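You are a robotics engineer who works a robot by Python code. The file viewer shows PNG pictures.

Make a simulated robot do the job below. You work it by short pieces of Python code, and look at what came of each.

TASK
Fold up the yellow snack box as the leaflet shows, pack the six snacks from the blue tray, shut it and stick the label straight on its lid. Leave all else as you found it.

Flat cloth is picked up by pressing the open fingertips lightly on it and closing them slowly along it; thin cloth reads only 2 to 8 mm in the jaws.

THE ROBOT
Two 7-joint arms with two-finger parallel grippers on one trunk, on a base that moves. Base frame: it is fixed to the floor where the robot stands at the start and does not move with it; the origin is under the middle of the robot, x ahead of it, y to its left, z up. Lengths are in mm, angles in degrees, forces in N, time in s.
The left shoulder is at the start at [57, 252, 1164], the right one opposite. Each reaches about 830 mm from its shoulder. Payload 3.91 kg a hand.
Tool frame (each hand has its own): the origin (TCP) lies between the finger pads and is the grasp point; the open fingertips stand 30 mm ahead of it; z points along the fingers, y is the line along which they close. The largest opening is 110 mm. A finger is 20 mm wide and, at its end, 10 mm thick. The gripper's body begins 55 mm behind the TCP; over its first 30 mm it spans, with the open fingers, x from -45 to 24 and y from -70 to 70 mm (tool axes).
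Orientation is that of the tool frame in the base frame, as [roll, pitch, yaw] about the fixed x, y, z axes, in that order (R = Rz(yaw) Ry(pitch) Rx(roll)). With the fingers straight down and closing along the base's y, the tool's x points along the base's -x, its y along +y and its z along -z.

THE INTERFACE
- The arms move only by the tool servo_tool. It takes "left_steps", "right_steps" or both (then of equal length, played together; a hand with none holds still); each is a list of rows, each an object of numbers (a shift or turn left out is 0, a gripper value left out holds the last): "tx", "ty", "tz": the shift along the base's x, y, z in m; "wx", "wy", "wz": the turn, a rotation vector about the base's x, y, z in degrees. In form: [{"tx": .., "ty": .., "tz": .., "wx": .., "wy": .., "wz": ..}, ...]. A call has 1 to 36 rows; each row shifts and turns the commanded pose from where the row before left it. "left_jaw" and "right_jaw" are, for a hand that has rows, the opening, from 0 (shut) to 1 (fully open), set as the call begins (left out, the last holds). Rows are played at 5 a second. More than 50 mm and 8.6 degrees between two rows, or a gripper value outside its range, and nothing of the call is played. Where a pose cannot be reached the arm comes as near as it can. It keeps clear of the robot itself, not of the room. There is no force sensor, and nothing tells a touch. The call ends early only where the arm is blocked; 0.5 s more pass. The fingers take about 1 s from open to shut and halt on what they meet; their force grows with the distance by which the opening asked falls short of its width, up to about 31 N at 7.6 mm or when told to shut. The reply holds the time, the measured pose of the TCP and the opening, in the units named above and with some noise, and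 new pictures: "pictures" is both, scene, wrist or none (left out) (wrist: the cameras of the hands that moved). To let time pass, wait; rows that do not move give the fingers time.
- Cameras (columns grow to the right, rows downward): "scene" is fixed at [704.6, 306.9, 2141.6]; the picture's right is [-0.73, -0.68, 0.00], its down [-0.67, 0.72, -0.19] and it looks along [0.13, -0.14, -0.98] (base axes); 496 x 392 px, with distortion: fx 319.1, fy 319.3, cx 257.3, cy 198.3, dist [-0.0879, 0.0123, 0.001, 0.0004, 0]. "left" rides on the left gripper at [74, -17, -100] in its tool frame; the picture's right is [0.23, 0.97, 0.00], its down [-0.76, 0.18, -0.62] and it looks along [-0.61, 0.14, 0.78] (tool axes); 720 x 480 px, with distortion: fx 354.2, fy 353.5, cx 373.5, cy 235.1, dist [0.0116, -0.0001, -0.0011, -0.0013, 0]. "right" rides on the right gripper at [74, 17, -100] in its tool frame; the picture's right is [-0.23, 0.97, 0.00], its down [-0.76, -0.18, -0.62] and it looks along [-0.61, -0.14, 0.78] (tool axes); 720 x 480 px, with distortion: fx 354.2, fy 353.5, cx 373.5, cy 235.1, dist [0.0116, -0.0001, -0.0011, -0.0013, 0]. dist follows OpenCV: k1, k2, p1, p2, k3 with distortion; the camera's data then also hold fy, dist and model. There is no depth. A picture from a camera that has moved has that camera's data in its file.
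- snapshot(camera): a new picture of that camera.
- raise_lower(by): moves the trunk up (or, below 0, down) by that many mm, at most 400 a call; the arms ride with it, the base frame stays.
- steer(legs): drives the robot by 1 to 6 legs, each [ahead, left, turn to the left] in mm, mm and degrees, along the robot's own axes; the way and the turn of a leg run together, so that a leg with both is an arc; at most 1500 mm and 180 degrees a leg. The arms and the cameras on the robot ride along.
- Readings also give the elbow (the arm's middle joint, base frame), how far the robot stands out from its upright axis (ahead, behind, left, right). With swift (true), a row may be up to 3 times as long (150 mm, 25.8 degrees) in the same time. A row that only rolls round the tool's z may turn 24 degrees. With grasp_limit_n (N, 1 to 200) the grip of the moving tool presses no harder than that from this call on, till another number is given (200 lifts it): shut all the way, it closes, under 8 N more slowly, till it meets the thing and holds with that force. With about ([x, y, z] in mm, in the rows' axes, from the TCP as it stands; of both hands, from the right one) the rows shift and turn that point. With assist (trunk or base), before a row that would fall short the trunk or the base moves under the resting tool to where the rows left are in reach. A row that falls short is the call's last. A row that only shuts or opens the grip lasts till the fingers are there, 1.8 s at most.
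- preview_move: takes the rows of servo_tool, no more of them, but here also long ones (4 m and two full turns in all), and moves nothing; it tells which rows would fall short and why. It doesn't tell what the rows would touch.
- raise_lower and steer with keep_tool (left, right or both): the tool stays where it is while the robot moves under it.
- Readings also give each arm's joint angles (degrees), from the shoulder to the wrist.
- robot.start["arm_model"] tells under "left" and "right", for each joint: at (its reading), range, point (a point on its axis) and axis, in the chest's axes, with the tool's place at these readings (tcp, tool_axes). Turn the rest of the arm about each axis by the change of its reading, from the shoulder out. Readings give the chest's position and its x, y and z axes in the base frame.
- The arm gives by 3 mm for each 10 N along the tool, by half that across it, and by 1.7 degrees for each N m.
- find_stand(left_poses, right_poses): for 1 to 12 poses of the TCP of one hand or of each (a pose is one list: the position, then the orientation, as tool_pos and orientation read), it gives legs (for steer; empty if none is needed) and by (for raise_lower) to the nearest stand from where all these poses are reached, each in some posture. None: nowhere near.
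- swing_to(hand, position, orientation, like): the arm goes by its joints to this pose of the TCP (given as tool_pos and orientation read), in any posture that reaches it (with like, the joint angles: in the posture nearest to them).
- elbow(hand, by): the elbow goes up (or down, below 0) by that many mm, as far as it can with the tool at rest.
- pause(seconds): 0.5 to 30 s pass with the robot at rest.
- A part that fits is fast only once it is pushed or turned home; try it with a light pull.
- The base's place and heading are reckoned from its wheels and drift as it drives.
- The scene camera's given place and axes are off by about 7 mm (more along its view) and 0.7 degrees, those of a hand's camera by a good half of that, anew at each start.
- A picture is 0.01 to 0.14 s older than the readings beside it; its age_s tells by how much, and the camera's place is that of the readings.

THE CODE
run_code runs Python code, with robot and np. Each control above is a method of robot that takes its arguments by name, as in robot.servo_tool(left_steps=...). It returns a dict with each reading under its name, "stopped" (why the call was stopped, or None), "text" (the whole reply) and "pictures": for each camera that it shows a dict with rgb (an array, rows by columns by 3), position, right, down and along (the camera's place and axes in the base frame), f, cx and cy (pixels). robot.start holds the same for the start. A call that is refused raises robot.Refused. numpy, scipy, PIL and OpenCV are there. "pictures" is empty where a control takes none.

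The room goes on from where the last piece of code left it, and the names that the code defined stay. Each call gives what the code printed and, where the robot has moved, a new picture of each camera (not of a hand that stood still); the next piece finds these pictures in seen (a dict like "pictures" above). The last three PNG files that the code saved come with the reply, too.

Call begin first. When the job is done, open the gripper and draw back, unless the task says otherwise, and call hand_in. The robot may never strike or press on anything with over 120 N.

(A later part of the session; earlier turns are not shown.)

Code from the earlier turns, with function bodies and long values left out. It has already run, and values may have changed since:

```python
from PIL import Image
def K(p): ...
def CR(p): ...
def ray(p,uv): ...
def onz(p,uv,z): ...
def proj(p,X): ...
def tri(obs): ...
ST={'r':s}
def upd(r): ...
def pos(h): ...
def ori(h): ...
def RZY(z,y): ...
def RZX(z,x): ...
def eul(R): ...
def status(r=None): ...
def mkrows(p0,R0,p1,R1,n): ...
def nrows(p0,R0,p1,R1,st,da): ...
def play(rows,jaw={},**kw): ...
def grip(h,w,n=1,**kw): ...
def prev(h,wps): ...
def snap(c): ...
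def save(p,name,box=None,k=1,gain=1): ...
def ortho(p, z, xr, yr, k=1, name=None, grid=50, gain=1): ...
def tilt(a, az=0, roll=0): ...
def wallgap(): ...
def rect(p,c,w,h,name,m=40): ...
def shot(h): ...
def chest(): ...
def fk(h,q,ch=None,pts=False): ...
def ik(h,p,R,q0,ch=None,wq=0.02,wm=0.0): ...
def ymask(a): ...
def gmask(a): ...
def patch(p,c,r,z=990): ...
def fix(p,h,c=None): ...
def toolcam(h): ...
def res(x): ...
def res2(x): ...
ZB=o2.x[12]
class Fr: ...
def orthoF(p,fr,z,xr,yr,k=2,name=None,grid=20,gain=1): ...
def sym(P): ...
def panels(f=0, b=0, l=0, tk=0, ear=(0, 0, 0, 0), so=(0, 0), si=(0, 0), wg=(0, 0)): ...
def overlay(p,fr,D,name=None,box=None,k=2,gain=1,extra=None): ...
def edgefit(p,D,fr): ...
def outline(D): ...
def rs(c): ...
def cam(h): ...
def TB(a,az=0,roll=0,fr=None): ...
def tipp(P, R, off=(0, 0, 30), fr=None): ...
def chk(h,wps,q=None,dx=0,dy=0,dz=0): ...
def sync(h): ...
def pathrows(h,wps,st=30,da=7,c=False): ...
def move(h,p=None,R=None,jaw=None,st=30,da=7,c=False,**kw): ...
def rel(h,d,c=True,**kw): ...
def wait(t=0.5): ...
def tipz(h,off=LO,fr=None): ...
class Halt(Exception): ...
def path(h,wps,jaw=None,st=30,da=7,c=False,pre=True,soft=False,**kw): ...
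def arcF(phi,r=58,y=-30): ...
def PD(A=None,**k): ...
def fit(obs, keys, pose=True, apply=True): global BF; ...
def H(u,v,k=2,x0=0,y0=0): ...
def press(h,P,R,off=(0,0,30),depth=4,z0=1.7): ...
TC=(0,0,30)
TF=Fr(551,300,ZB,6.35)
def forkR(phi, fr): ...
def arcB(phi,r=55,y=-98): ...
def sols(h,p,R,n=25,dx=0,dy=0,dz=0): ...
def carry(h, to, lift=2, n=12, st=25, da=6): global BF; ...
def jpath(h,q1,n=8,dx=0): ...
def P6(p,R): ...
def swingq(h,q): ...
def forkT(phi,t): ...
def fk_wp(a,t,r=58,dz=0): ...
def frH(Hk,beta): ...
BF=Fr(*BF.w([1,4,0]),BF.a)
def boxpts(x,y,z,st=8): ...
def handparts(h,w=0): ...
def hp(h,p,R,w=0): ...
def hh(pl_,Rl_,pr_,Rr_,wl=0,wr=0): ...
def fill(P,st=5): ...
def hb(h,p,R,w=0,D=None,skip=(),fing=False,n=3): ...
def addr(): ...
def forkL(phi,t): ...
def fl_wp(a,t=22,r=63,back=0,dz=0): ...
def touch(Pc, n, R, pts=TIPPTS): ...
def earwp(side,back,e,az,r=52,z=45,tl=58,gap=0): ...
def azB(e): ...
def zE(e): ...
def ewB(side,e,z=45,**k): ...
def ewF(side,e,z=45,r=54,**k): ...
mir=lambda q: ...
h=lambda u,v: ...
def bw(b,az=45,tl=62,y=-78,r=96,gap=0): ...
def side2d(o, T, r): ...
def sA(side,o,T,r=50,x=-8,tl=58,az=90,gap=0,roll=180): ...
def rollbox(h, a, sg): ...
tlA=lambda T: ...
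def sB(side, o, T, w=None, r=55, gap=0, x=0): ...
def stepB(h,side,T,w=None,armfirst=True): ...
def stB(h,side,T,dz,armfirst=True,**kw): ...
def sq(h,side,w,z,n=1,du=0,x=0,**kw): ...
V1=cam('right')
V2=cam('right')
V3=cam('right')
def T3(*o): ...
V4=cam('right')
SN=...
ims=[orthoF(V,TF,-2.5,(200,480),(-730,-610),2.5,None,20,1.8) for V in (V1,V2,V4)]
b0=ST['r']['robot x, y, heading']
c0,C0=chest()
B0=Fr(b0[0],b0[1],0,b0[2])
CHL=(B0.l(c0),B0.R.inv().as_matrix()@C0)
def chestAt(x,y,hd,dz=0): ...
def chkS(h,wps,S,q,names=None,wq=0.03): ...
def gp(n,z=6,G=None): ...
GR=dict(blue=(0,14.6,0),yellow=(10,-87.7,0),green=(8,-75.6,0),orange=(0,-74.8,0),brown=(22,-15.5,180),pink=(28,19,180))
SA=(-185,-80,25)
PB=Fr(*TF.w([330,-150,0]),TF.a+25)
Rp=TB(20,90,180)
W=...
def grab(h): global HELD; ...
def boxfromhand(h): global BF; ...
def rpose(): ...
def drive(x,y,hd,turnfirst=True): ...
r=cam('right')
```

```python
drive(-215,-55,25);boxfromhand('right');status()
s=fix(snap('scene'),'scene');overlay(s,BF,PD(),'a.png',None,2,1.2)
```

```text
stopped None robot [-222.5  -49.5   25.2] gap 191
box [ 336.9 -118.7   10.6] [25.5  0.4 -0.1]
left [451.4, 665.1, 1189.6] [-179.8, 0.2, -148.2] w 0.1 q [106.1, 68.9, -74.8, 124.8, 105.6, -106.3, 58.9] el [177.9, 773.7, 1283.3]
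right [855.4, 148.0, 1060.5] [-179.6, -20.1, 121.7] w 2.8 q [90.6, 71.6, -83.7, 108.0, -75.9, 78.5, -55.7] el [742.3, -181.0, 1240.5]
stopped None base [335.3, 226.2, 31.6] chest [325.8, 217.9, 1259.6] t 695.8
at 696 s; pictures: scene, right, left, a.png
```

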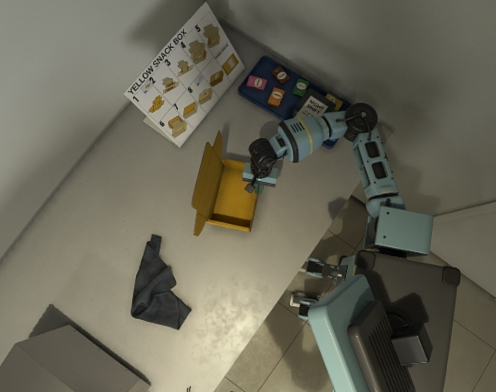

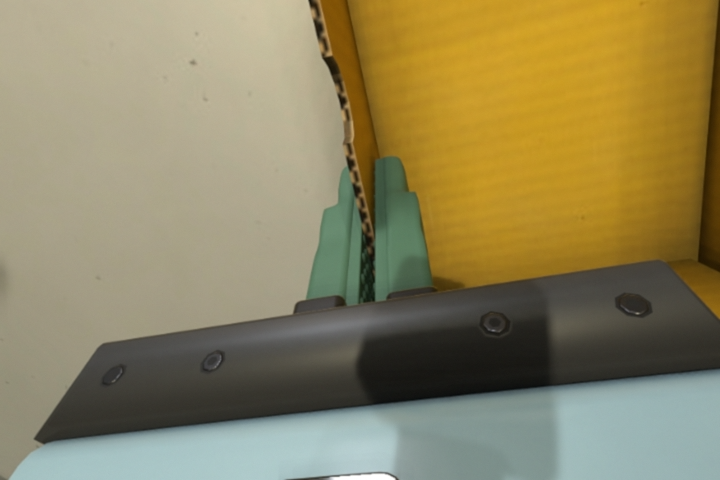

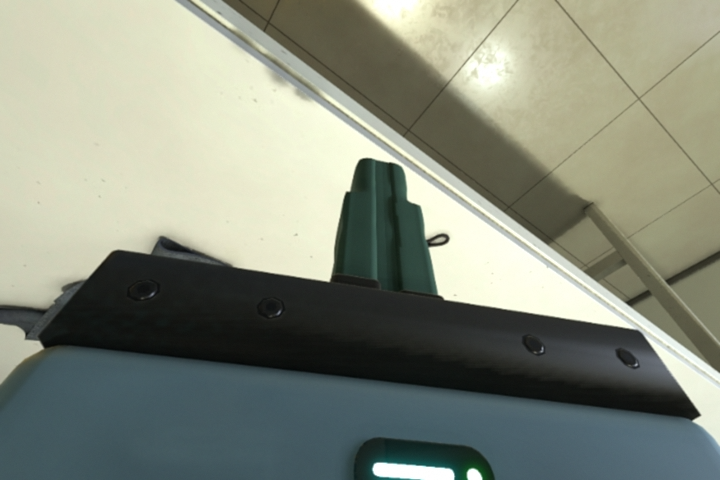

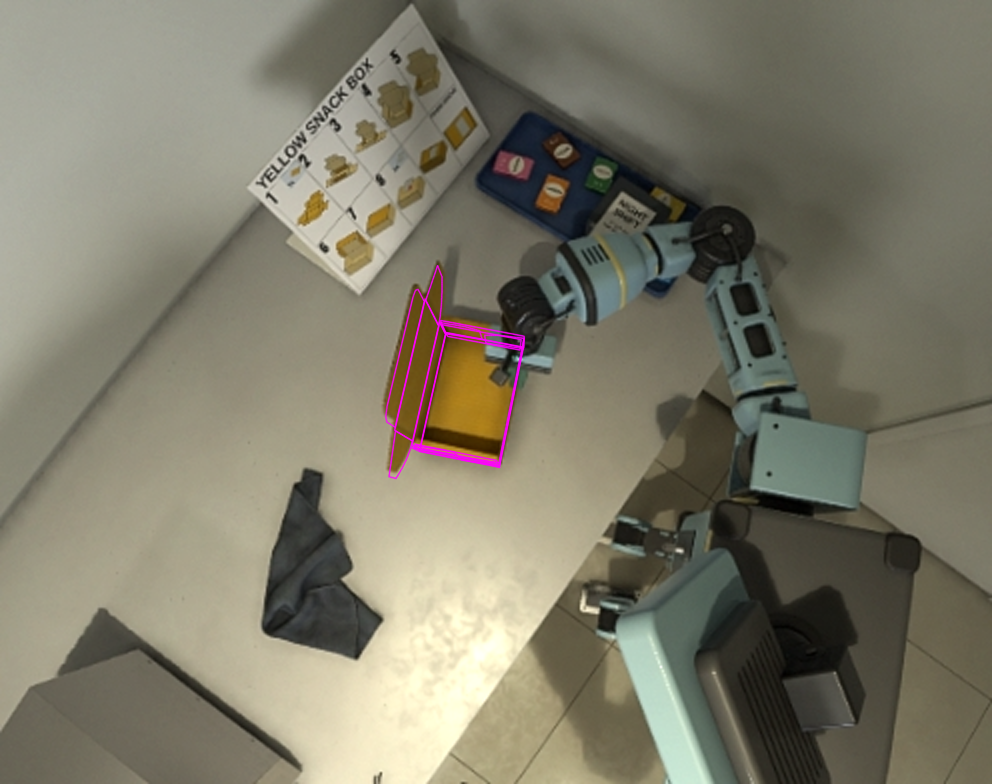

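```python
drive(-183,-62,25.2);boxfromhand('right')
move('right',np.r_[pos('right')[:2],ZB+HELD[0][2]+0.5],None,st=4);wait();boxfromhand('right')
grip('right',16);wait();sync('right');z0=tipz('right',TC);Rp=TB(20,90,180)
path('right',[(tipp((z0[0],z0[1]-24,110),Rp),Rp)],st=25);wait()
r=cam('right');overlay(r,BF,PD(),'a.png',None,1.5);status()
```

```text
stopped None robot [-181.3  -61.7   25.2] gap 177
box [ 374.4 -130.3   11.5] [25.5  0.3 -0.1]
box [ 376.5 -131.2    0.3] [25.5  0.  -0.2]
left [490.6, 657.4, 1190.0] [-179.7, 0.2, -148.2] w 0.1 q [106.1, 68.9, -74.8, 124.8, 105.6, -106.3, 58.9] el [219.3, 766.1, 1283.5]
right [908.0, 119.3, 1129.3] [179.9, -20.1, 121.8] w 16.3 q [95.8, 73.0, -78.1, 105.3, -71.2, 88.5, -56.9] el [781.4, -194.5, 1257.3]
stopped None base [377.8, 218.5, 31.6] chest [364.2, 208.1, 1257.9] t 701.6
at 702 s; pictures: scene, right, left, a.png
```

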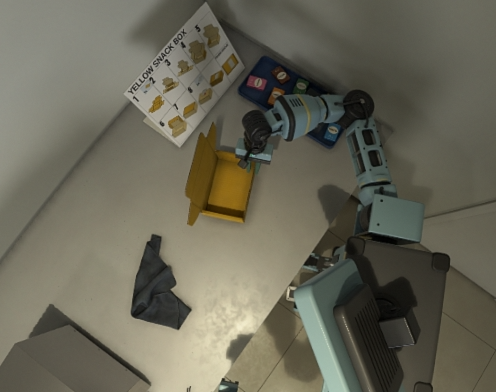

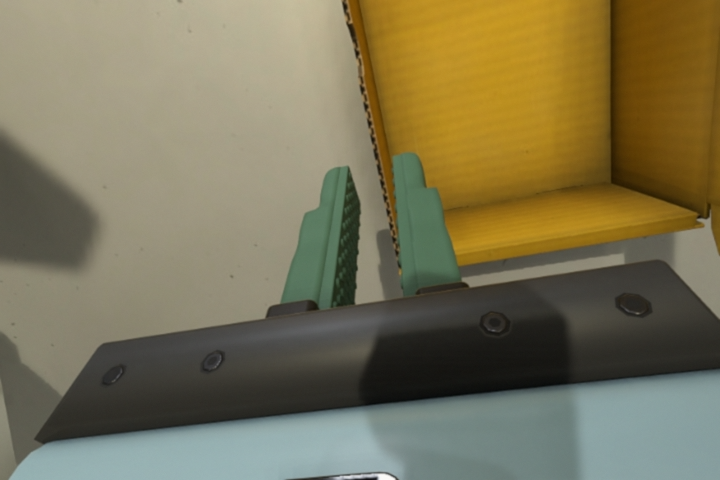

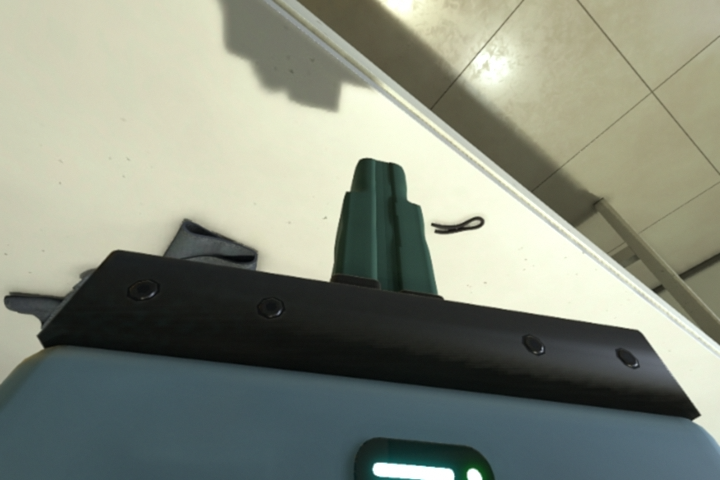

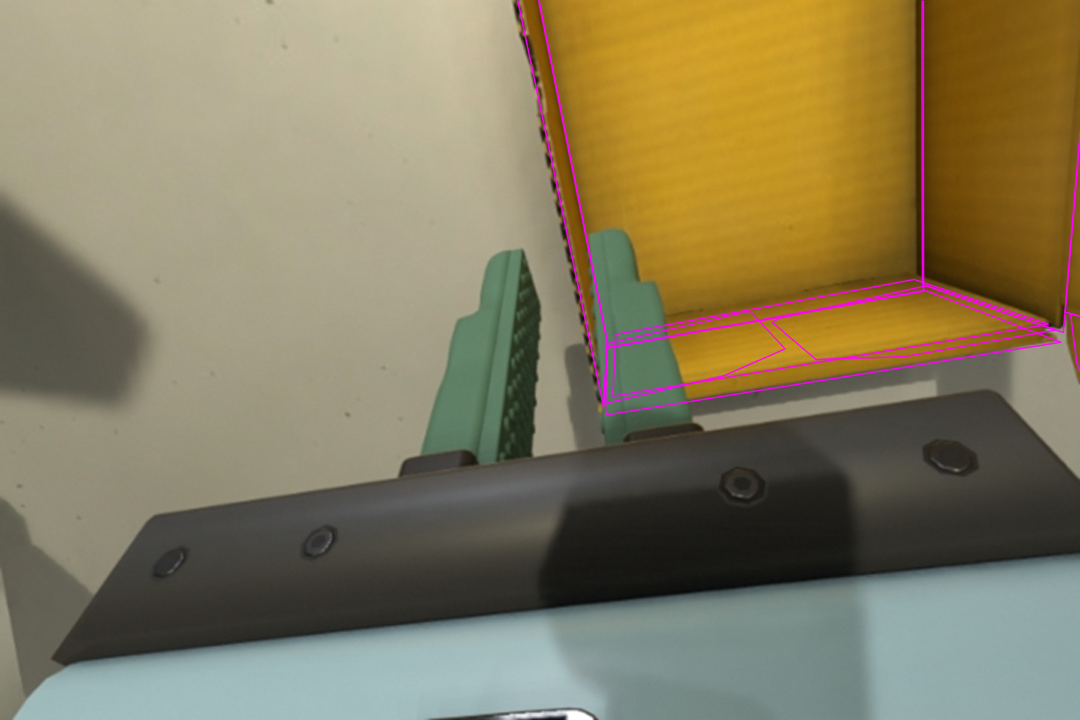

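```python
def snpoly(n,z=16.5):
    x,y,a=SN[n];F=Fr(x,y,0,a);return F.w(np.array([(-34,-22,z),(34,-22,z),(34,22,z),(-34,22,z)],float))
def snview(p,name,k=1.5,gain=1.4,box=None): overlay(p,TF,{n:snpoly(n) for n in SN},name,box,k,gain)
def above(n,d=60,z=6,G=None):
    p,R=gp(n,z,G);return (p-R.apply([0,0,d]),R)
def tw(x,y,z,*o): 
    R=TB(*o,fr=TF);return (tipp((x,y,z),R,fr=TF),R)
W=[tw(380,-370,130,22,70,180),tw(480,-490,110,28,25,180),above('pink',70)]
chk('right',W+[gp('pink')])
for p,R in W: print(hb('right',p,R,60,fing=True,n=1))
path('right',W,jaw=62,st=35);wait();print(wallgap())
r=cam('right');snview(r,'a.png');status()
```

```text
r [ 84.  93. -64. 100. -74.  84. -36.] err 0.0 0.0 elbow [ 699. -274. 1265.] wrist [ 950. -106. 1326.]
r [ 73.  93. -59.  83. -85.  68. -10.] err 0.0 0.0 elbow [ 699. -273. 1265.] wrist [ 994. -188. 1297.]
r [ 73.  85. -61.  63. -86.  66. -18.] err 0.0 0.0 elbow [ 734. -247. 1244.] wrist [1042. -227. 1254.]
r [ 71.  76. -64.  51. -84.  60. -23.] err 0.0 0.0 elbow [ 764. -214. 1218.] wrist [1072. -213. 1193.]
[(100, 'fing', 'oR')]
[(203, 'body', 'wR')]
[(234, 'body', 'wR')]
125
left [490.6, 657.4, 1190.0] [-179.7, 0.2, -148.2] w 0.1 q [106.1, 68.9, -74.8, 124.8, 105.6, -106.3, 58.9] el [219.3, 766.1, 1283.5]
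right [1124.1, -188.6, 1087.7] [179.9, -27.9, 25.3] w 61.5 q [84.7, 84.9, -74.5, 62.7, -83.9, 64.6, -17.9] el [735.6, -247.8, 1249.2]
stopped None base [377.8, 218.5, 31.6] chest [364.2, 208.2, 1257.9] t 706.6
at 707 s; pictures: scene, right, a.png
```

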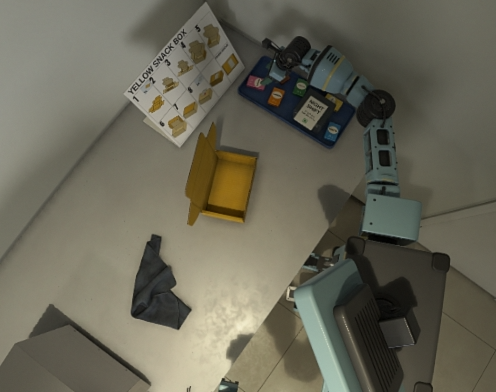

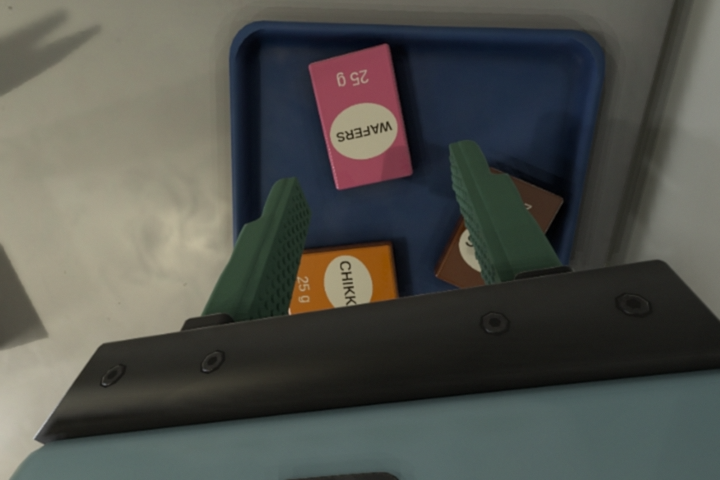

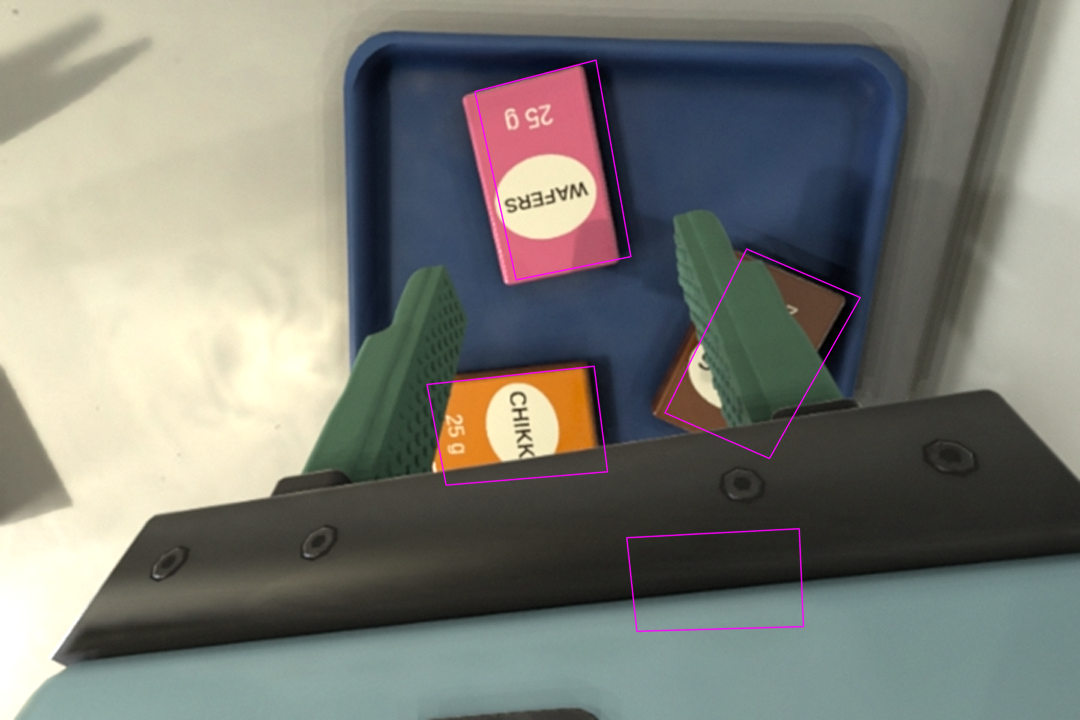

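```python
def snfit(p,n,uv,z=15.5,allshift=False):
    P=np.array([TF.l(onz(p,h(*q),ZB+z)) for q in uv])[:,:2];c=P.mean(0);e=[P[1]-P[0],P[2]-P[1],P[2]-P[3],P[3]-P[0]]
    a,b=(e[0]+e[2])/2,(e[1]+e[3])/2;L=a if np.linalg.norm(a)>np.linalg.norm(b) else b
    ang=np.degrees(np.arctan2(L[1],L[0]));ang=SN[n][2]+((ang-SN[n][2]+90)%180-90);d=c-SN[n][:2]
    print(n,c.round(1),round(ang,1),'size',np.linalg.norm(a).round(1),np.linalg.norm(b).round(1),'shift',d.round(1))
    if allshift:
        for k in SN: SN[k]=(SN[k][0]+d[0],SN[k][1]+d[1],SN[k][2])
    SN[n]=(c[0],c[1],ang)
snfit(r,'pink',[(462,96),(583,65),(620,262),(507,285)],allshift=True)
GR['pink']=(28,SN['pink'][2],180)
sync('right');path('right',[above('pink',25,14),gp('pink',16)],st=15);wait()
for z in (14,12,10,8.5,7,5.5):
    move('right',*gp('pink',z),c=True);wait();t=tipz('right',TC,TF);print(z,t)
    if t[2]-z>1.8: break
r=cam('right');snview(r,'a.png')
```

```text
pink [ 556. -530.] 19.6 size 44.2 69.1 shift [-2.2  3.9]
14 [ 553.6 -529.4   15.2]
12 [ 554.1 -528.1   12.2]
10 [ 555.2 -527.5   11. ]
8.5 [ 553.9 -528.3    8.2]
7 [ 553.6 -528.     7.7]
5.5 [ 553.8 -528.4    7.4]
at 716 s; pictures: scene, right, a.png
```

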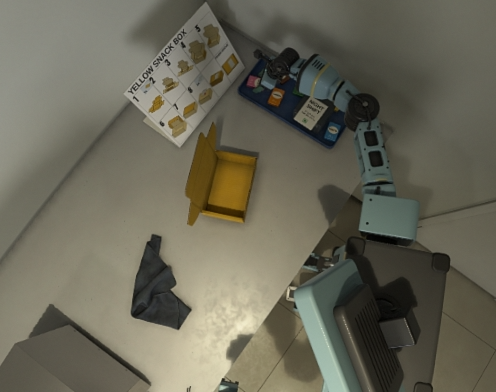

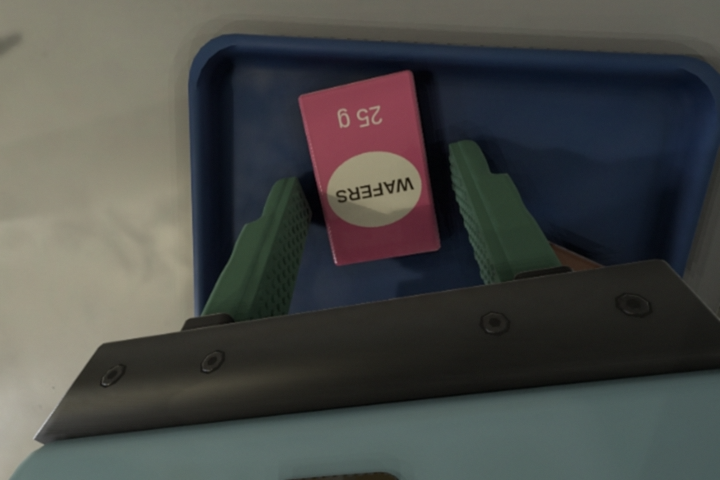

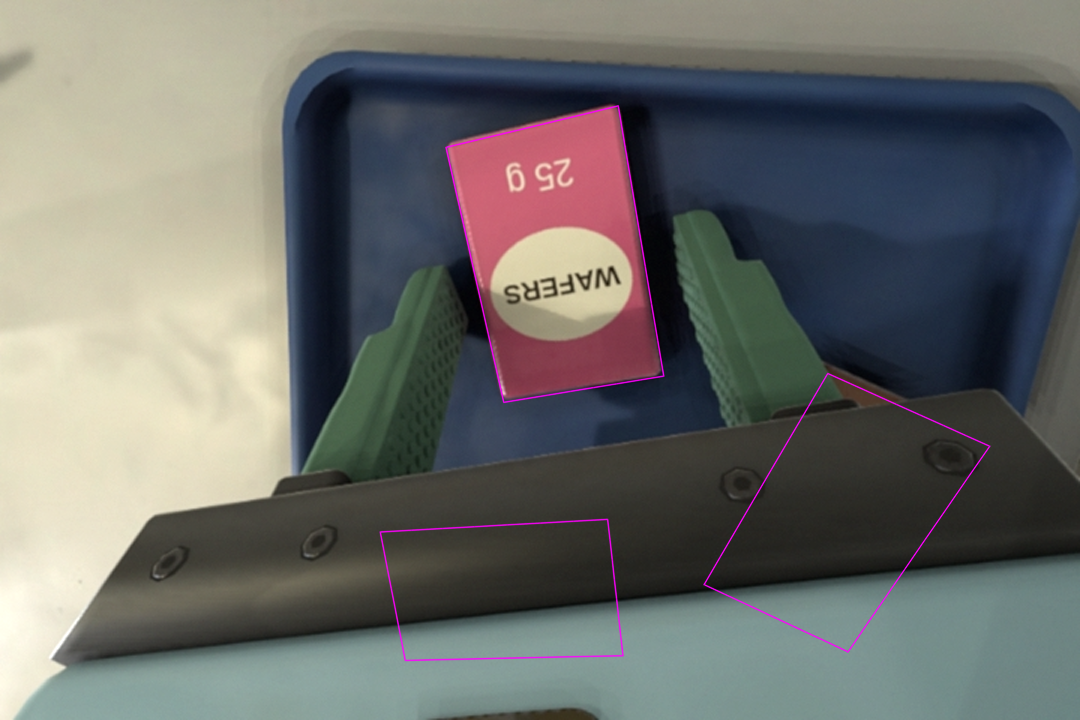

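```python
p,R=gp('pink',9.5);a=np.radians(SN['pink'][2]);fw=TF.R.apply([np.cos(a),np.sin(a),0])
move('right',p,R,c=True);move('right',p+fw*9,R,c=True);wait()
grip('right',0,grasp_limit_n=14);wait();print(ST['r']['right_width'],tipz('right',TC,TF))
def holdsn(n):
    global SH
    x,y,a=SN[n];F=Fr(*TF.w([x,y,3]),TF.a+a);SH=(F.l(pos('right')),F.R.inv()*ori('right'));print('tcp in snack',SH[0].round(1))
def putp(x,y,z,a,fr=None):
    fr=fr or BF;F=Fr(*fr.w([x,y,z]),fr.a+a);return (F.w(SH[0]),F.R*SH[1])
holdsn('pink');sync('right')
move('right',pos('right')-ori('right').apply([0,0,30])+[0,0,30],None,st=15);wait()
r=cam('right');save(r,'a.png',None,1,1.3);print(ST['r']['right_width'])
WP=[putp(480,-490,115,15,TF),putp(380,-370,115,20,TF),putp(-40,-100,115,0),putp(-20,58,115,0),putp(20,58,60,0),putp(26,58,20,0),putp(26,58,2,0)]
chk('right',WP)
for p,R in WP: print(hb('right',p,R,44,fing=True,n=3))
```

```text
44.2 [ 562.5 -524.9   10.2]
tcp in snack [-6.2  2.4 33.6]
right off by [ 0.5 -4.1  0.2]
44.2
r [ 79.  91. -62.  85. -92.  71.   4.] err 0.0 0.0 elbow [ 705. -270. 1262.] wrist [ 993. -168. 1309.]
r [ 66. 100. -52. 118. -95.  68.  27.] err 0.0 0.0 elbow [ 670. -289. 1288.] wrist [ 883.  -67. 1309.]
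r [  85.   79.  -65.  120. -104.   80.   40.] err 0.1 0.0 elbow [ 759. -222. 1246.] wrist [ 877.   56. 1309.]
r [ 105.   56.  -88.  123. -108.   83.   67.] err 0.1 0.0 elbow [ 827. -106. 1281.] wrist [ 810.  201. 1309.]
r [ 100.   52.  -92.  115. -115.   76.   65.] err 0.0 0.0 elbow [ 834.  -87. 1261.] wrist [ 844.  222. 1254.]
r [  95.   51.  -93.  113. -120.   73.   66.] err 0.0 0.0 elbow [ 835.  -82. 1239.] wrist [ 849.  225. 1214.]
r [  92.   51.  -92.  112. -122.   72.   66.] err 0.0 0.0 elbow [ 835.  -82. 1228.] wrist [ 849.  225. 1196.]
[(186, 'body', 'wR'), (200, 'fing', 'wR'), (207, 'body', 'oR')]
[(83, 'fing', 'oR'), (86, 'fing', 'f'), (87, 'fing', 'eFR')]
[(41, 'fing', 'oR'), (42, 'fing', 'iR'), (47, 'fing', 'eFR')]
[(43, 'fing', 'iL'), (46, 'fing', 'oL'), (51, 'fing', 'eFL')]
[(9, 'fing', 'iL'), (15, 'fing', 'eBL'), (16, 'fing', 'oL')]
[(8, 'fing', 'eBL'), (8, 'fing', 'iL'), (10, 'cam', 'l')]
[(1, 'body', 'oL'), (3, 'body', 'eFL'), (3, 'body', 'iL')]
at 722 s; pictures: scene, right, a.png
```

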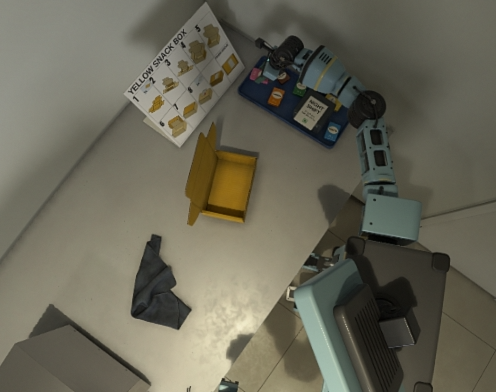

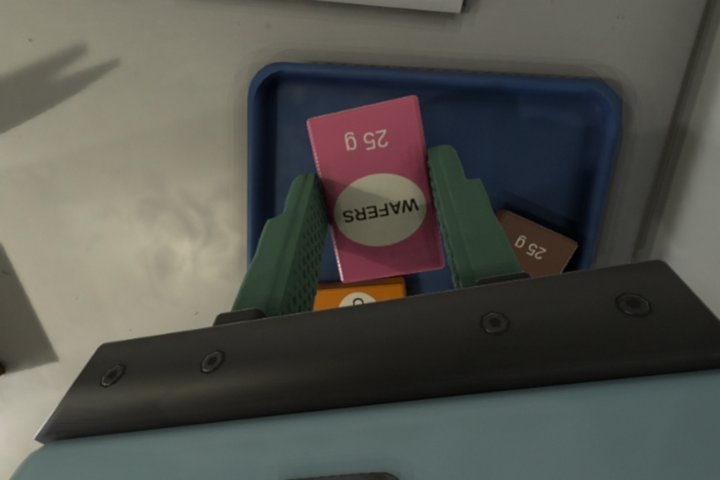

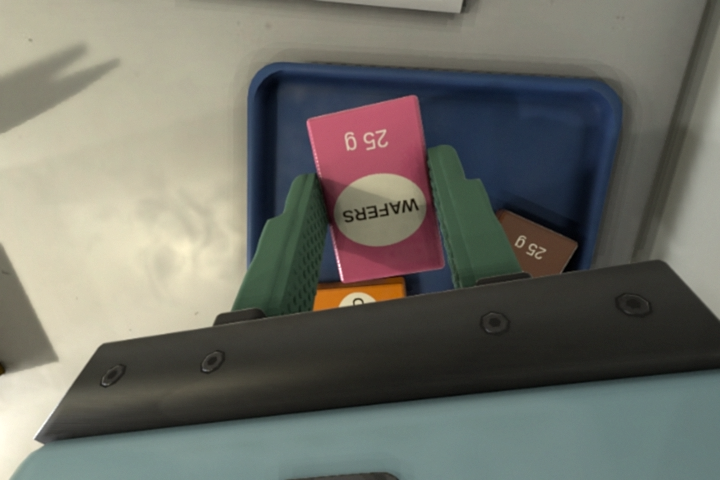

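```python
WP=[putp(480,-490,115,15,TF),putp(390,-370,115,20,TF),putp(-30,-100,115,0),putp(0,0,115,0),putp(8,0,60,0),putp(10,0,20,0),putp(10,0,2,0)]
for p,R in WP[3:]: print(hb('right',p,R,56,fing=True,n=3))
path('right',WP[:2],st=35);print(wallgap());path('right',WP[2:4],st=35);wait();sync('right')
path('right',WP[4:6],st=18);wait()
r=cam('right');overlay(r,BF,PD(),'a.png',None,1.5,1.2);print(tipz('right',TC))
```

```text
[(38, 'cam', 't'), (61, 'fing', 'l'), (65, 'cam', 'l')]
[(29, 'cam', 'l'), (29, 'cam', 't'), (46, 'body', 'f')]
[(14, 'body', 'f'), (23, 'fing', 'base'), (26, 'cam', 'l')]
[(5, 'fing', 'base'), (6, 'body', 'f'), (26, 'cam', 'l')]
97
[17.6  3.  27.2]
at 729 s; pictures: scene, right, a.png
```

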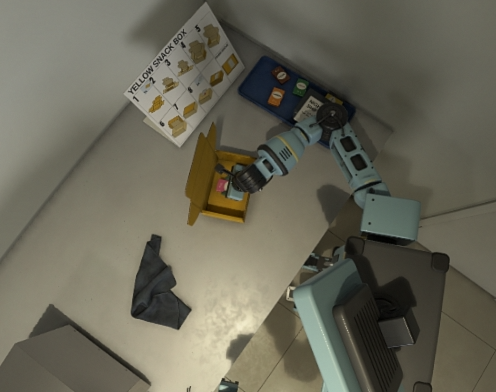

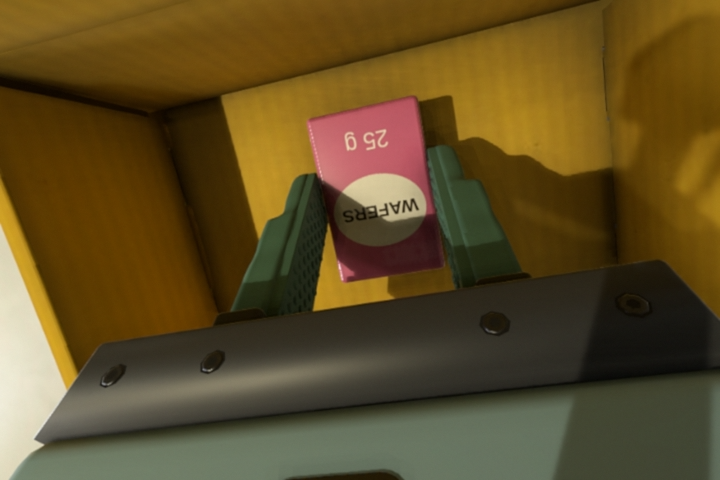

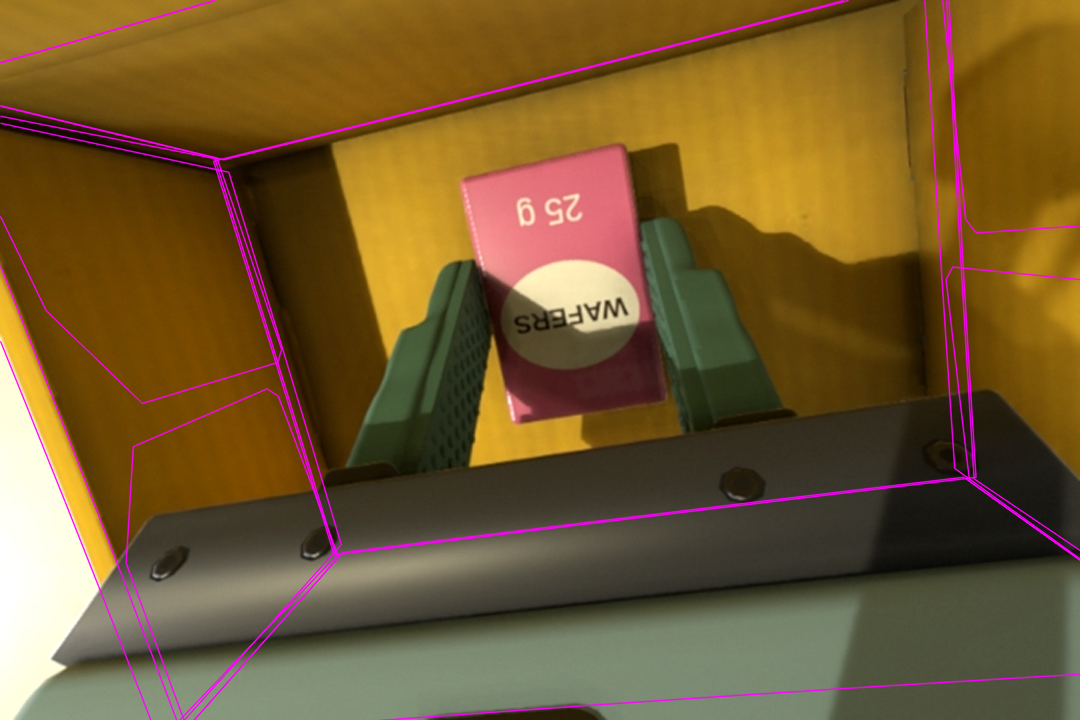

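```python
path('right',[putp(16,0,8,0),putp(16,0,1,0)],c=True,st=8);wait();print(tipz('right',TC))
grip('right',56);wait()
path('right',[putp(14,0,30,0),putp(0,0,115,0)],c=True,st=25)
r=cam('right');overlay(r,BF,PD(),'a.png',None,1,1.2)
GR['brown']=(22,SN['brown'][2],180)
W=[putp(-20,-100,115,0),tw(420,-380,125,24,12,180),tw(470,-520,115,22,-5,180),above('brown',80)]
q=chk('right',W+[gp('brown')])
path('right',W[:2],jaw=60,st=35);print(wallgap());path('right',W[2:],st=35);wait();print(wallgap())
r=cam('right');snview(r,'b.png')
```

```text
[24.4  2.9  8.2]
r [  94.   77.  -76.  117. -104.   78.   40.] err 0.0 0.0 elbow [ 770. -212. 1255.] wrist [ 894.   66. 1309.]
r [ 84.  91. -65. 109. -98.  79.  31.] err 0.0 0.0 elbow [ 707. -270. 1263.] wrist [ 926.  -59. 1318.]
r [ 75.  92. -58.  85. -99.  79.  24.] err 0.0 0.0 elbow [ 706. -270. 1264.] wrist [ 993. -167. 1311.]
r [ 62.  94. -54.  74. -96.  71.  23.] err 0.0 0.0 elbow [ 699. -275. 1269.] wrist [1005. -238. 1277.]
r [ 60.  86. -58.  63. -97.  62.  19.] err 0.0 0.0 elbow [ 728. -253. 1237.] wrist [1035. -242. 1202.]
105
104
at 739 s; pictures: scene, right, a.png, b.png
```

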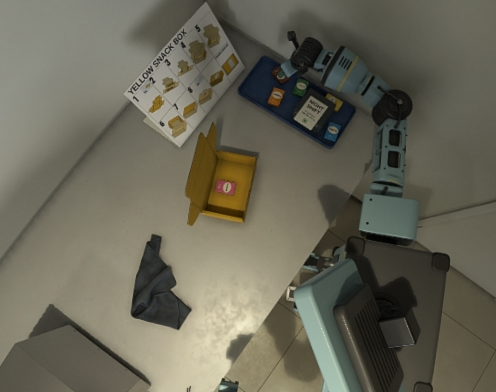

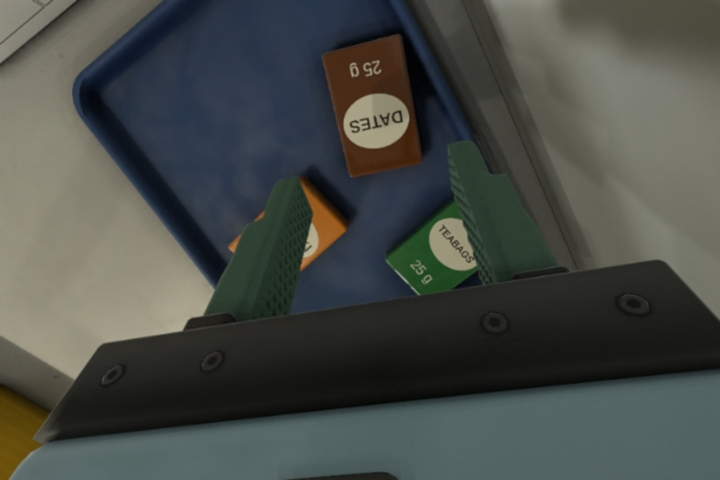

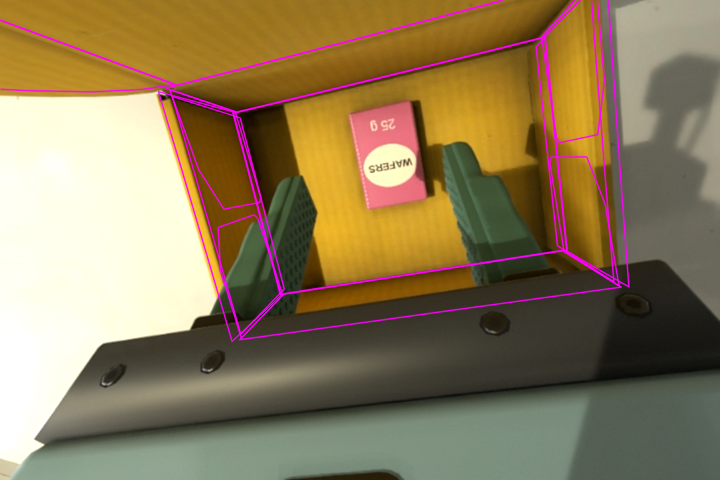

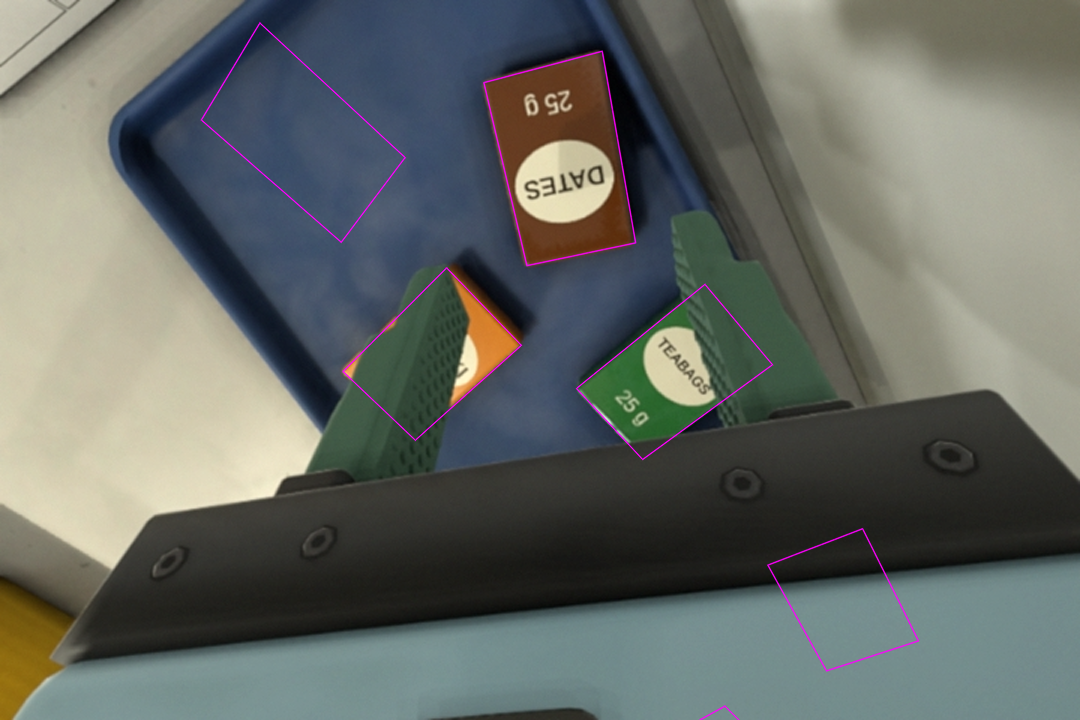

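```python
F=Fr(*TF.w([SN['brown'][0],SN['brown'][1],0]),TF.a+SN['brown'][2])
orthoF(r,F,16,(-90,60),(-90,60),5,'a.png',10,2.0)
```

```text
at 739 s; pictures: a.png
```

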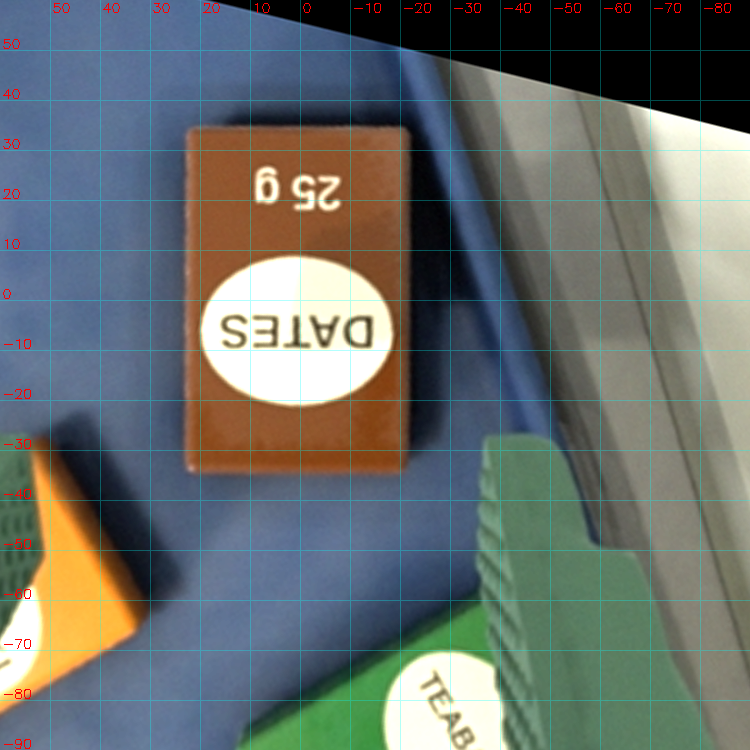

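```python
def snF(n): return Fr(*TF.w([SN[n][0],SN[n][1],0]),TF.a+SN[n][2])
def pick(n,dx,dy,z,w,R=None,d0=30):
    F=snF(n);R=R or gp(n)[1];tgt=tipp((dx,dy,z),R,fr=F)
    sync('right');move('right',tgt-R.apply([0,0,d0]),R,jaw=w,st=15);wait();sync('right')
    move('right',tgt-R.apply([0,0,14]),R,c=True,st=8);wait();sync('right')
    move('right',tgt,R,c=True,st=6);wait();t=tipz('right',TC,F);print('tip in snack frame',t,'want',(dx,dy,z))
    if t[2]>z+3: raise Halt('finger landed on something')
    grip('right',0,grasp_limit_n=14);wait();print('width',ST['r']['right_width']);holdsn(n);sync('right')
pick('brown',-14,3.5,9,56)
move('right',pos('right')-ori('right').apply([0,0,40])+[0,0,30],None,st=15);wait()
r=cam('right');print(ST['r']['right_width'],wallgap())
```

```text
tip in snack frame [-14.    4.1   8.5] want (-14, 3.5, 9)
width 44.5
tcp in snack [-25.2   4.   33.4]
44.5 107
at 747 s; pictures: scene, right
```

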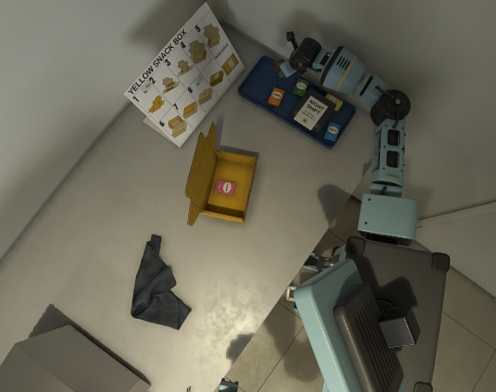

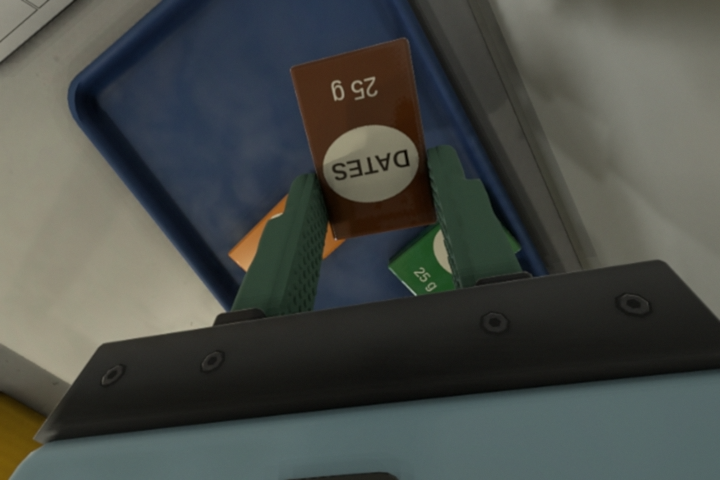

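```python
SH[0][1]=0
WP=[putp(490,-520,115,-5,TF),putp(440,-380,120,12,TF),putp(-5,-100,120,0),putp(10,3,115,0),putp(14,3,60,0),putp(16,3,30,0),putp(16,3,14.5,0)]
for p,R in WP[3:]: print(hb('right',p,R,56,fing=True,n=3))
path('right',WP[:2],st=35);print(wallgap());path('right',WP[2:4],st=35);wait();sync('right')
path('right',WP[4:6],st=18);wait();sync('right');move('right',*WP[6],c=True,st=6);wait();print(tipz('right',TC),BF.l(WP[6][0]+WP[6][1].apply(TC)))
grip('right',56);wait()
path('right',[putp(14,3,40,0),putp(5,3,115,0)],c=True,st=25)
r=cam('right');overlay(r,BF,PD(),'a.png',None,1,1.2)
GR['orange']=(0,SN['orange'][2],0)
W=[tw(350,-230,125,18,20,160),tw(420,-400,125,8,0,110),above('orange',100)]
print([eul(R) for p,R in W]);q=chk('right',W+[gp('orange')])
for p,R in W: print(hb('right',p,R,56,fing=True,n=1))
```

```text
[(34, 'cam', 't'), (58, 'cam', 'l'), (72, 'fing', 'l')]
[(29, 'cam', 'l'), (30, 'cam', 't'), (52, 'body', 'f')]
[(22, 'body', 'f'), (26, 'cam', 'l'), (32, 'fing', 'base')]
[(7, 'body', 'f'), (16, 'fing', 'base'), (25, 'cam', 'l')]
113
[ 4.   1.4 20.9] [ 1.9  3.  20.1]
[[173.65879120914755, -16.88076666949116, 47.291896047026945], [172.47675882534048, -2.7283102754841817, 76.5294123925216], [180.0, 0.0, 111.55000000000003]]
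r [100.  76. -79. 122. -97.  89.  30.] err 0.1 0.0 elbow [ 771. -208. 1265.] wrist [ 864.   80. 1327.]
r [102.  83. -81.  94. -93.  97. -34.] err 0.1 0.0 elbow [ 744. -237. 1265.] wrist [ 982.  -55. 1335.]
r [107.  78. -89.  61. -93.  99. -98.] err 0.1 0.0 elbow [ 762. -218. 1271.] wrist [1064. -173. 1318.]
r [ 90.  79. -86.  62. -89.  85. -97.] err 0.0 0.0 elbow [ 760. -220. 1244.] wrist [1064. -173. 1218.]
[(43, 'fing', 'f')]
[(101, 'cam', 'wR')]
[(177, 'cam', 'wR')]
at 759 s; pictures: scene, right, a.png
```

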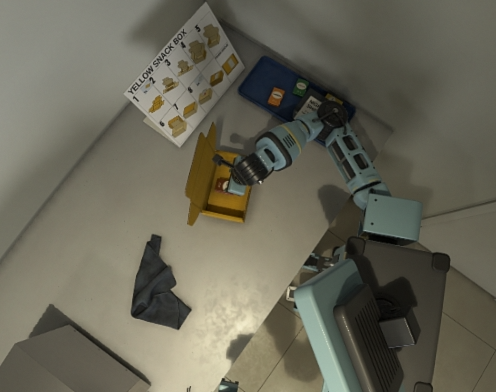

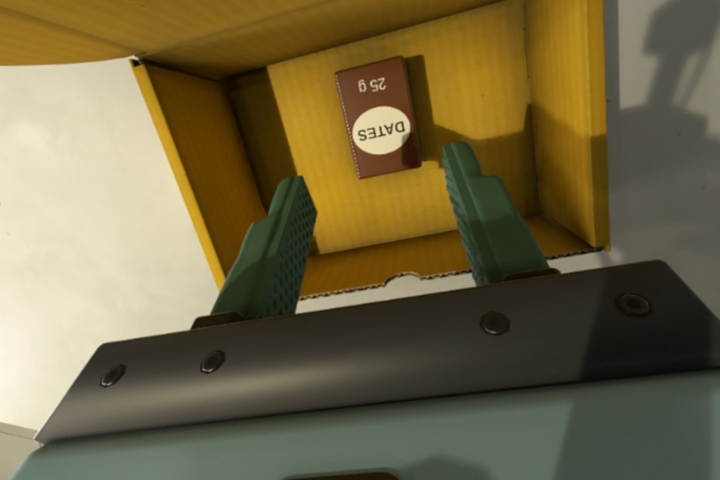

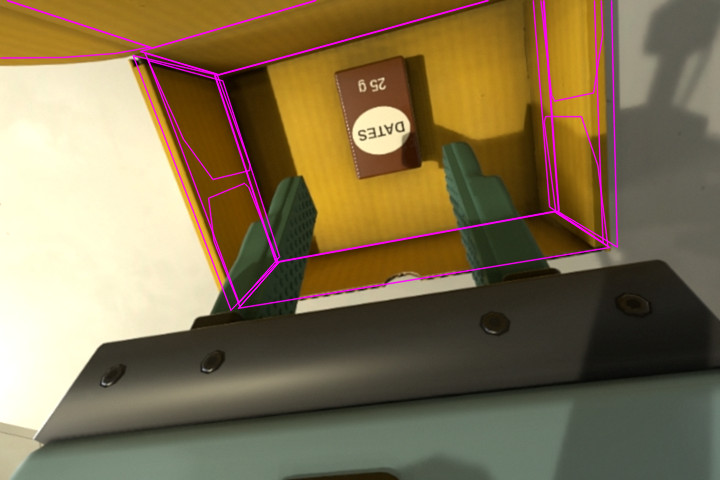

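```python
BF=Fr(*BF.w([0,2.5,0]),BF.a)
path('right',W,jaw=58,st=35,da=8);wait();print(wallgap())
r=cam('right');snview(r,'a.png')
R0=TB(0,0,0);chk('right',[tw(420,-380,130,0,-45,0),(tipp((-10,-90,130),TB(0,-30,0)),TB(0,-30,0)),(tipp((0,-60,110),R0),R0),(tipp((0,-60,6),R0),R0),(tipp((0,60,6),R0),R0)])
```

```text
155
r [109.  77. -88.  87. -88. 102. -99.] err 0.1 0.0 elbow [ 768. -210. 1275.] wrist [1010.  -31. 1342.]
r [ 115.   59.  -99.   92.  -81.   96. -118.] err 0.1 0.0 elbow [ 815. -129. 1307.] wrist [ 977.  132. 1342.]
r [ 113.   56.  -99.   92.  -82.   93. -145.] err 0.1 0.0 elbow [ 824. -109. 1303.] wrist [ 970.  162. 1322.]
r [  99.   57.  -97.   93.  -90.   83. -144.] err 0.0 0.0 elbow [ 828. -109. 1254.] wrist [ 970.  162. 1218.]
r [ 101.   44.  -99.   96.  -89.   82. -128.] err 0.0 0.0 elbow [ 845.  -35. 1259.] wrist [ 907.  264. 1218.]
at 763 s; pictures: scene, right, a.png
```

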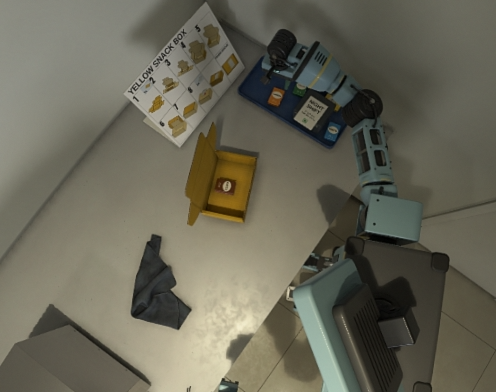

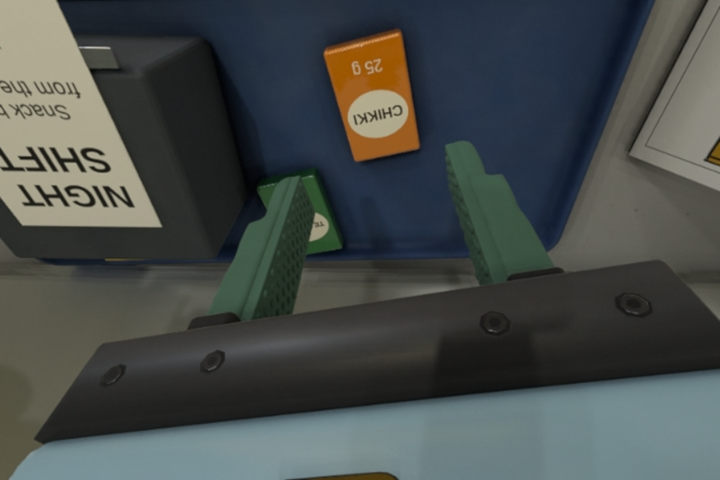

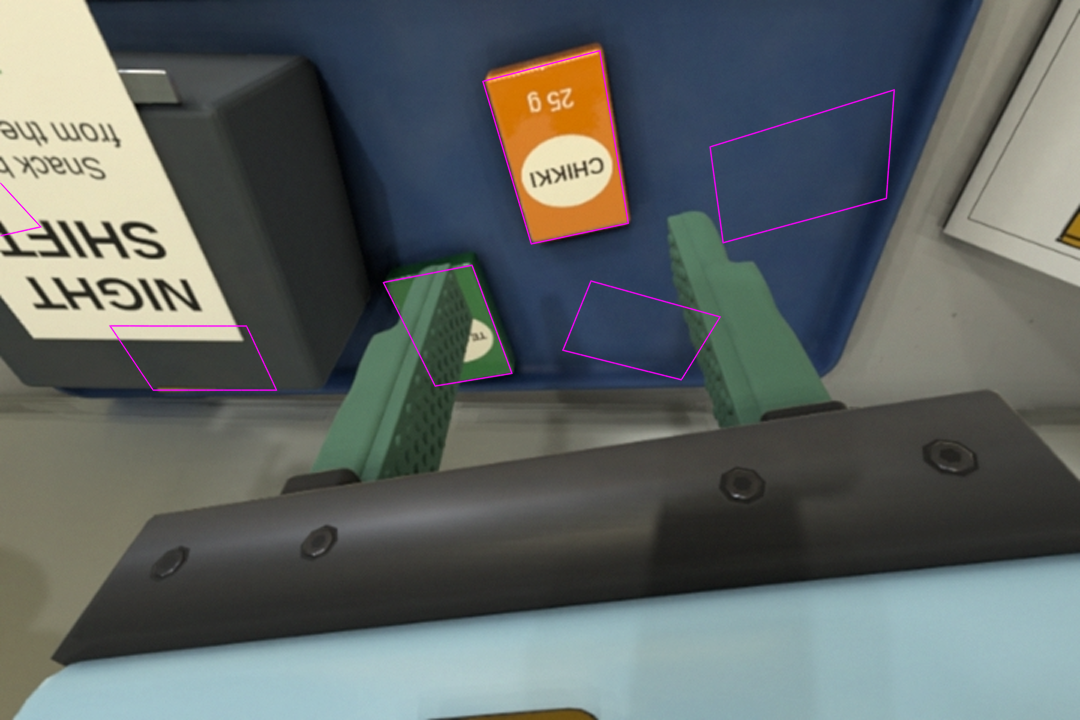

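```python
Ro=TB(0,SN['orange'][2]+90,180,TF)
move('right',tipp((*SN['orange'][:2],90),Ro,fr=TF),Ro,jaw=82,st=30,da=12);wait()
pick('orange',0,0,5,82,Ro);SH[0][0]=0
rel('right',[0,0,110],st=25);wait();print(ST['r']['right_width'],wallgap())
a0=SN['orange'][2]
WP=[putp(420,-380,120,-30,TF),putp(-15,-110,120,-10),putp(-3,-57,110,0),putp(-3,-57,25,0),putp(-3,-57,1,0)]
chk('right',WP)
for p,R in WP: print(hb('right',p,R,80,fing=True,n=3))
```

```text
tip in snack frame [-1.3  0.7  3.3] want (0, 0, 5)
width 69.2
tcp in snack [-1.3  0.8 30.3]
69.2 158
r [106.  77. -86.  87. -89. 102. -24.] err 0.1 0.0 elbow [ 768. -211. 1271.] wrist [1011.  -30. 1333.]
r [114.  62. -98.  92. -83.  96. -50.] err 0.0 0.0 elbow [ 811. -141. 1299.] wrist [ 984.  113. 1333.]
r [ 114.   56. -101.   93.  -81.   92.  -53.] err 0.0 0.0 elbow [ 823. -109. 1307.] wrist [ 966.  164. 1323.]
r [103.  57. -98.  94. -88.  85. -53.] err 0.0 0.0 elbow [ 827. -110. 1265.] wrist [ 966.  164. 1238.]
r [ 98.  57. -97.  94. -91.  83. -53.] err 0.0 0.0 elbow [ 828. -109. 1251.] wrist [ 966.  164. 1214.]
[(77, 'cam', 'wR'), (96, 'fing', 'oR'), (99, 'fing', 'f')]
[(21, 'body', 'l'), (21, 'body', 't'), (21, 'body', 'wR')]
[(12, 'body', 'l'), (12, 'body', 't'), (23, 'fing', 'l')]
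[(10, 'body', 'l'), (15, 'fing', 'f'), (21, 'fing', 'b')]
[(1, 'fing', 'base'), (9, 'body', 'l'), (10, 'body', 'iR')]
at 774 s; pictures: scene, right
```

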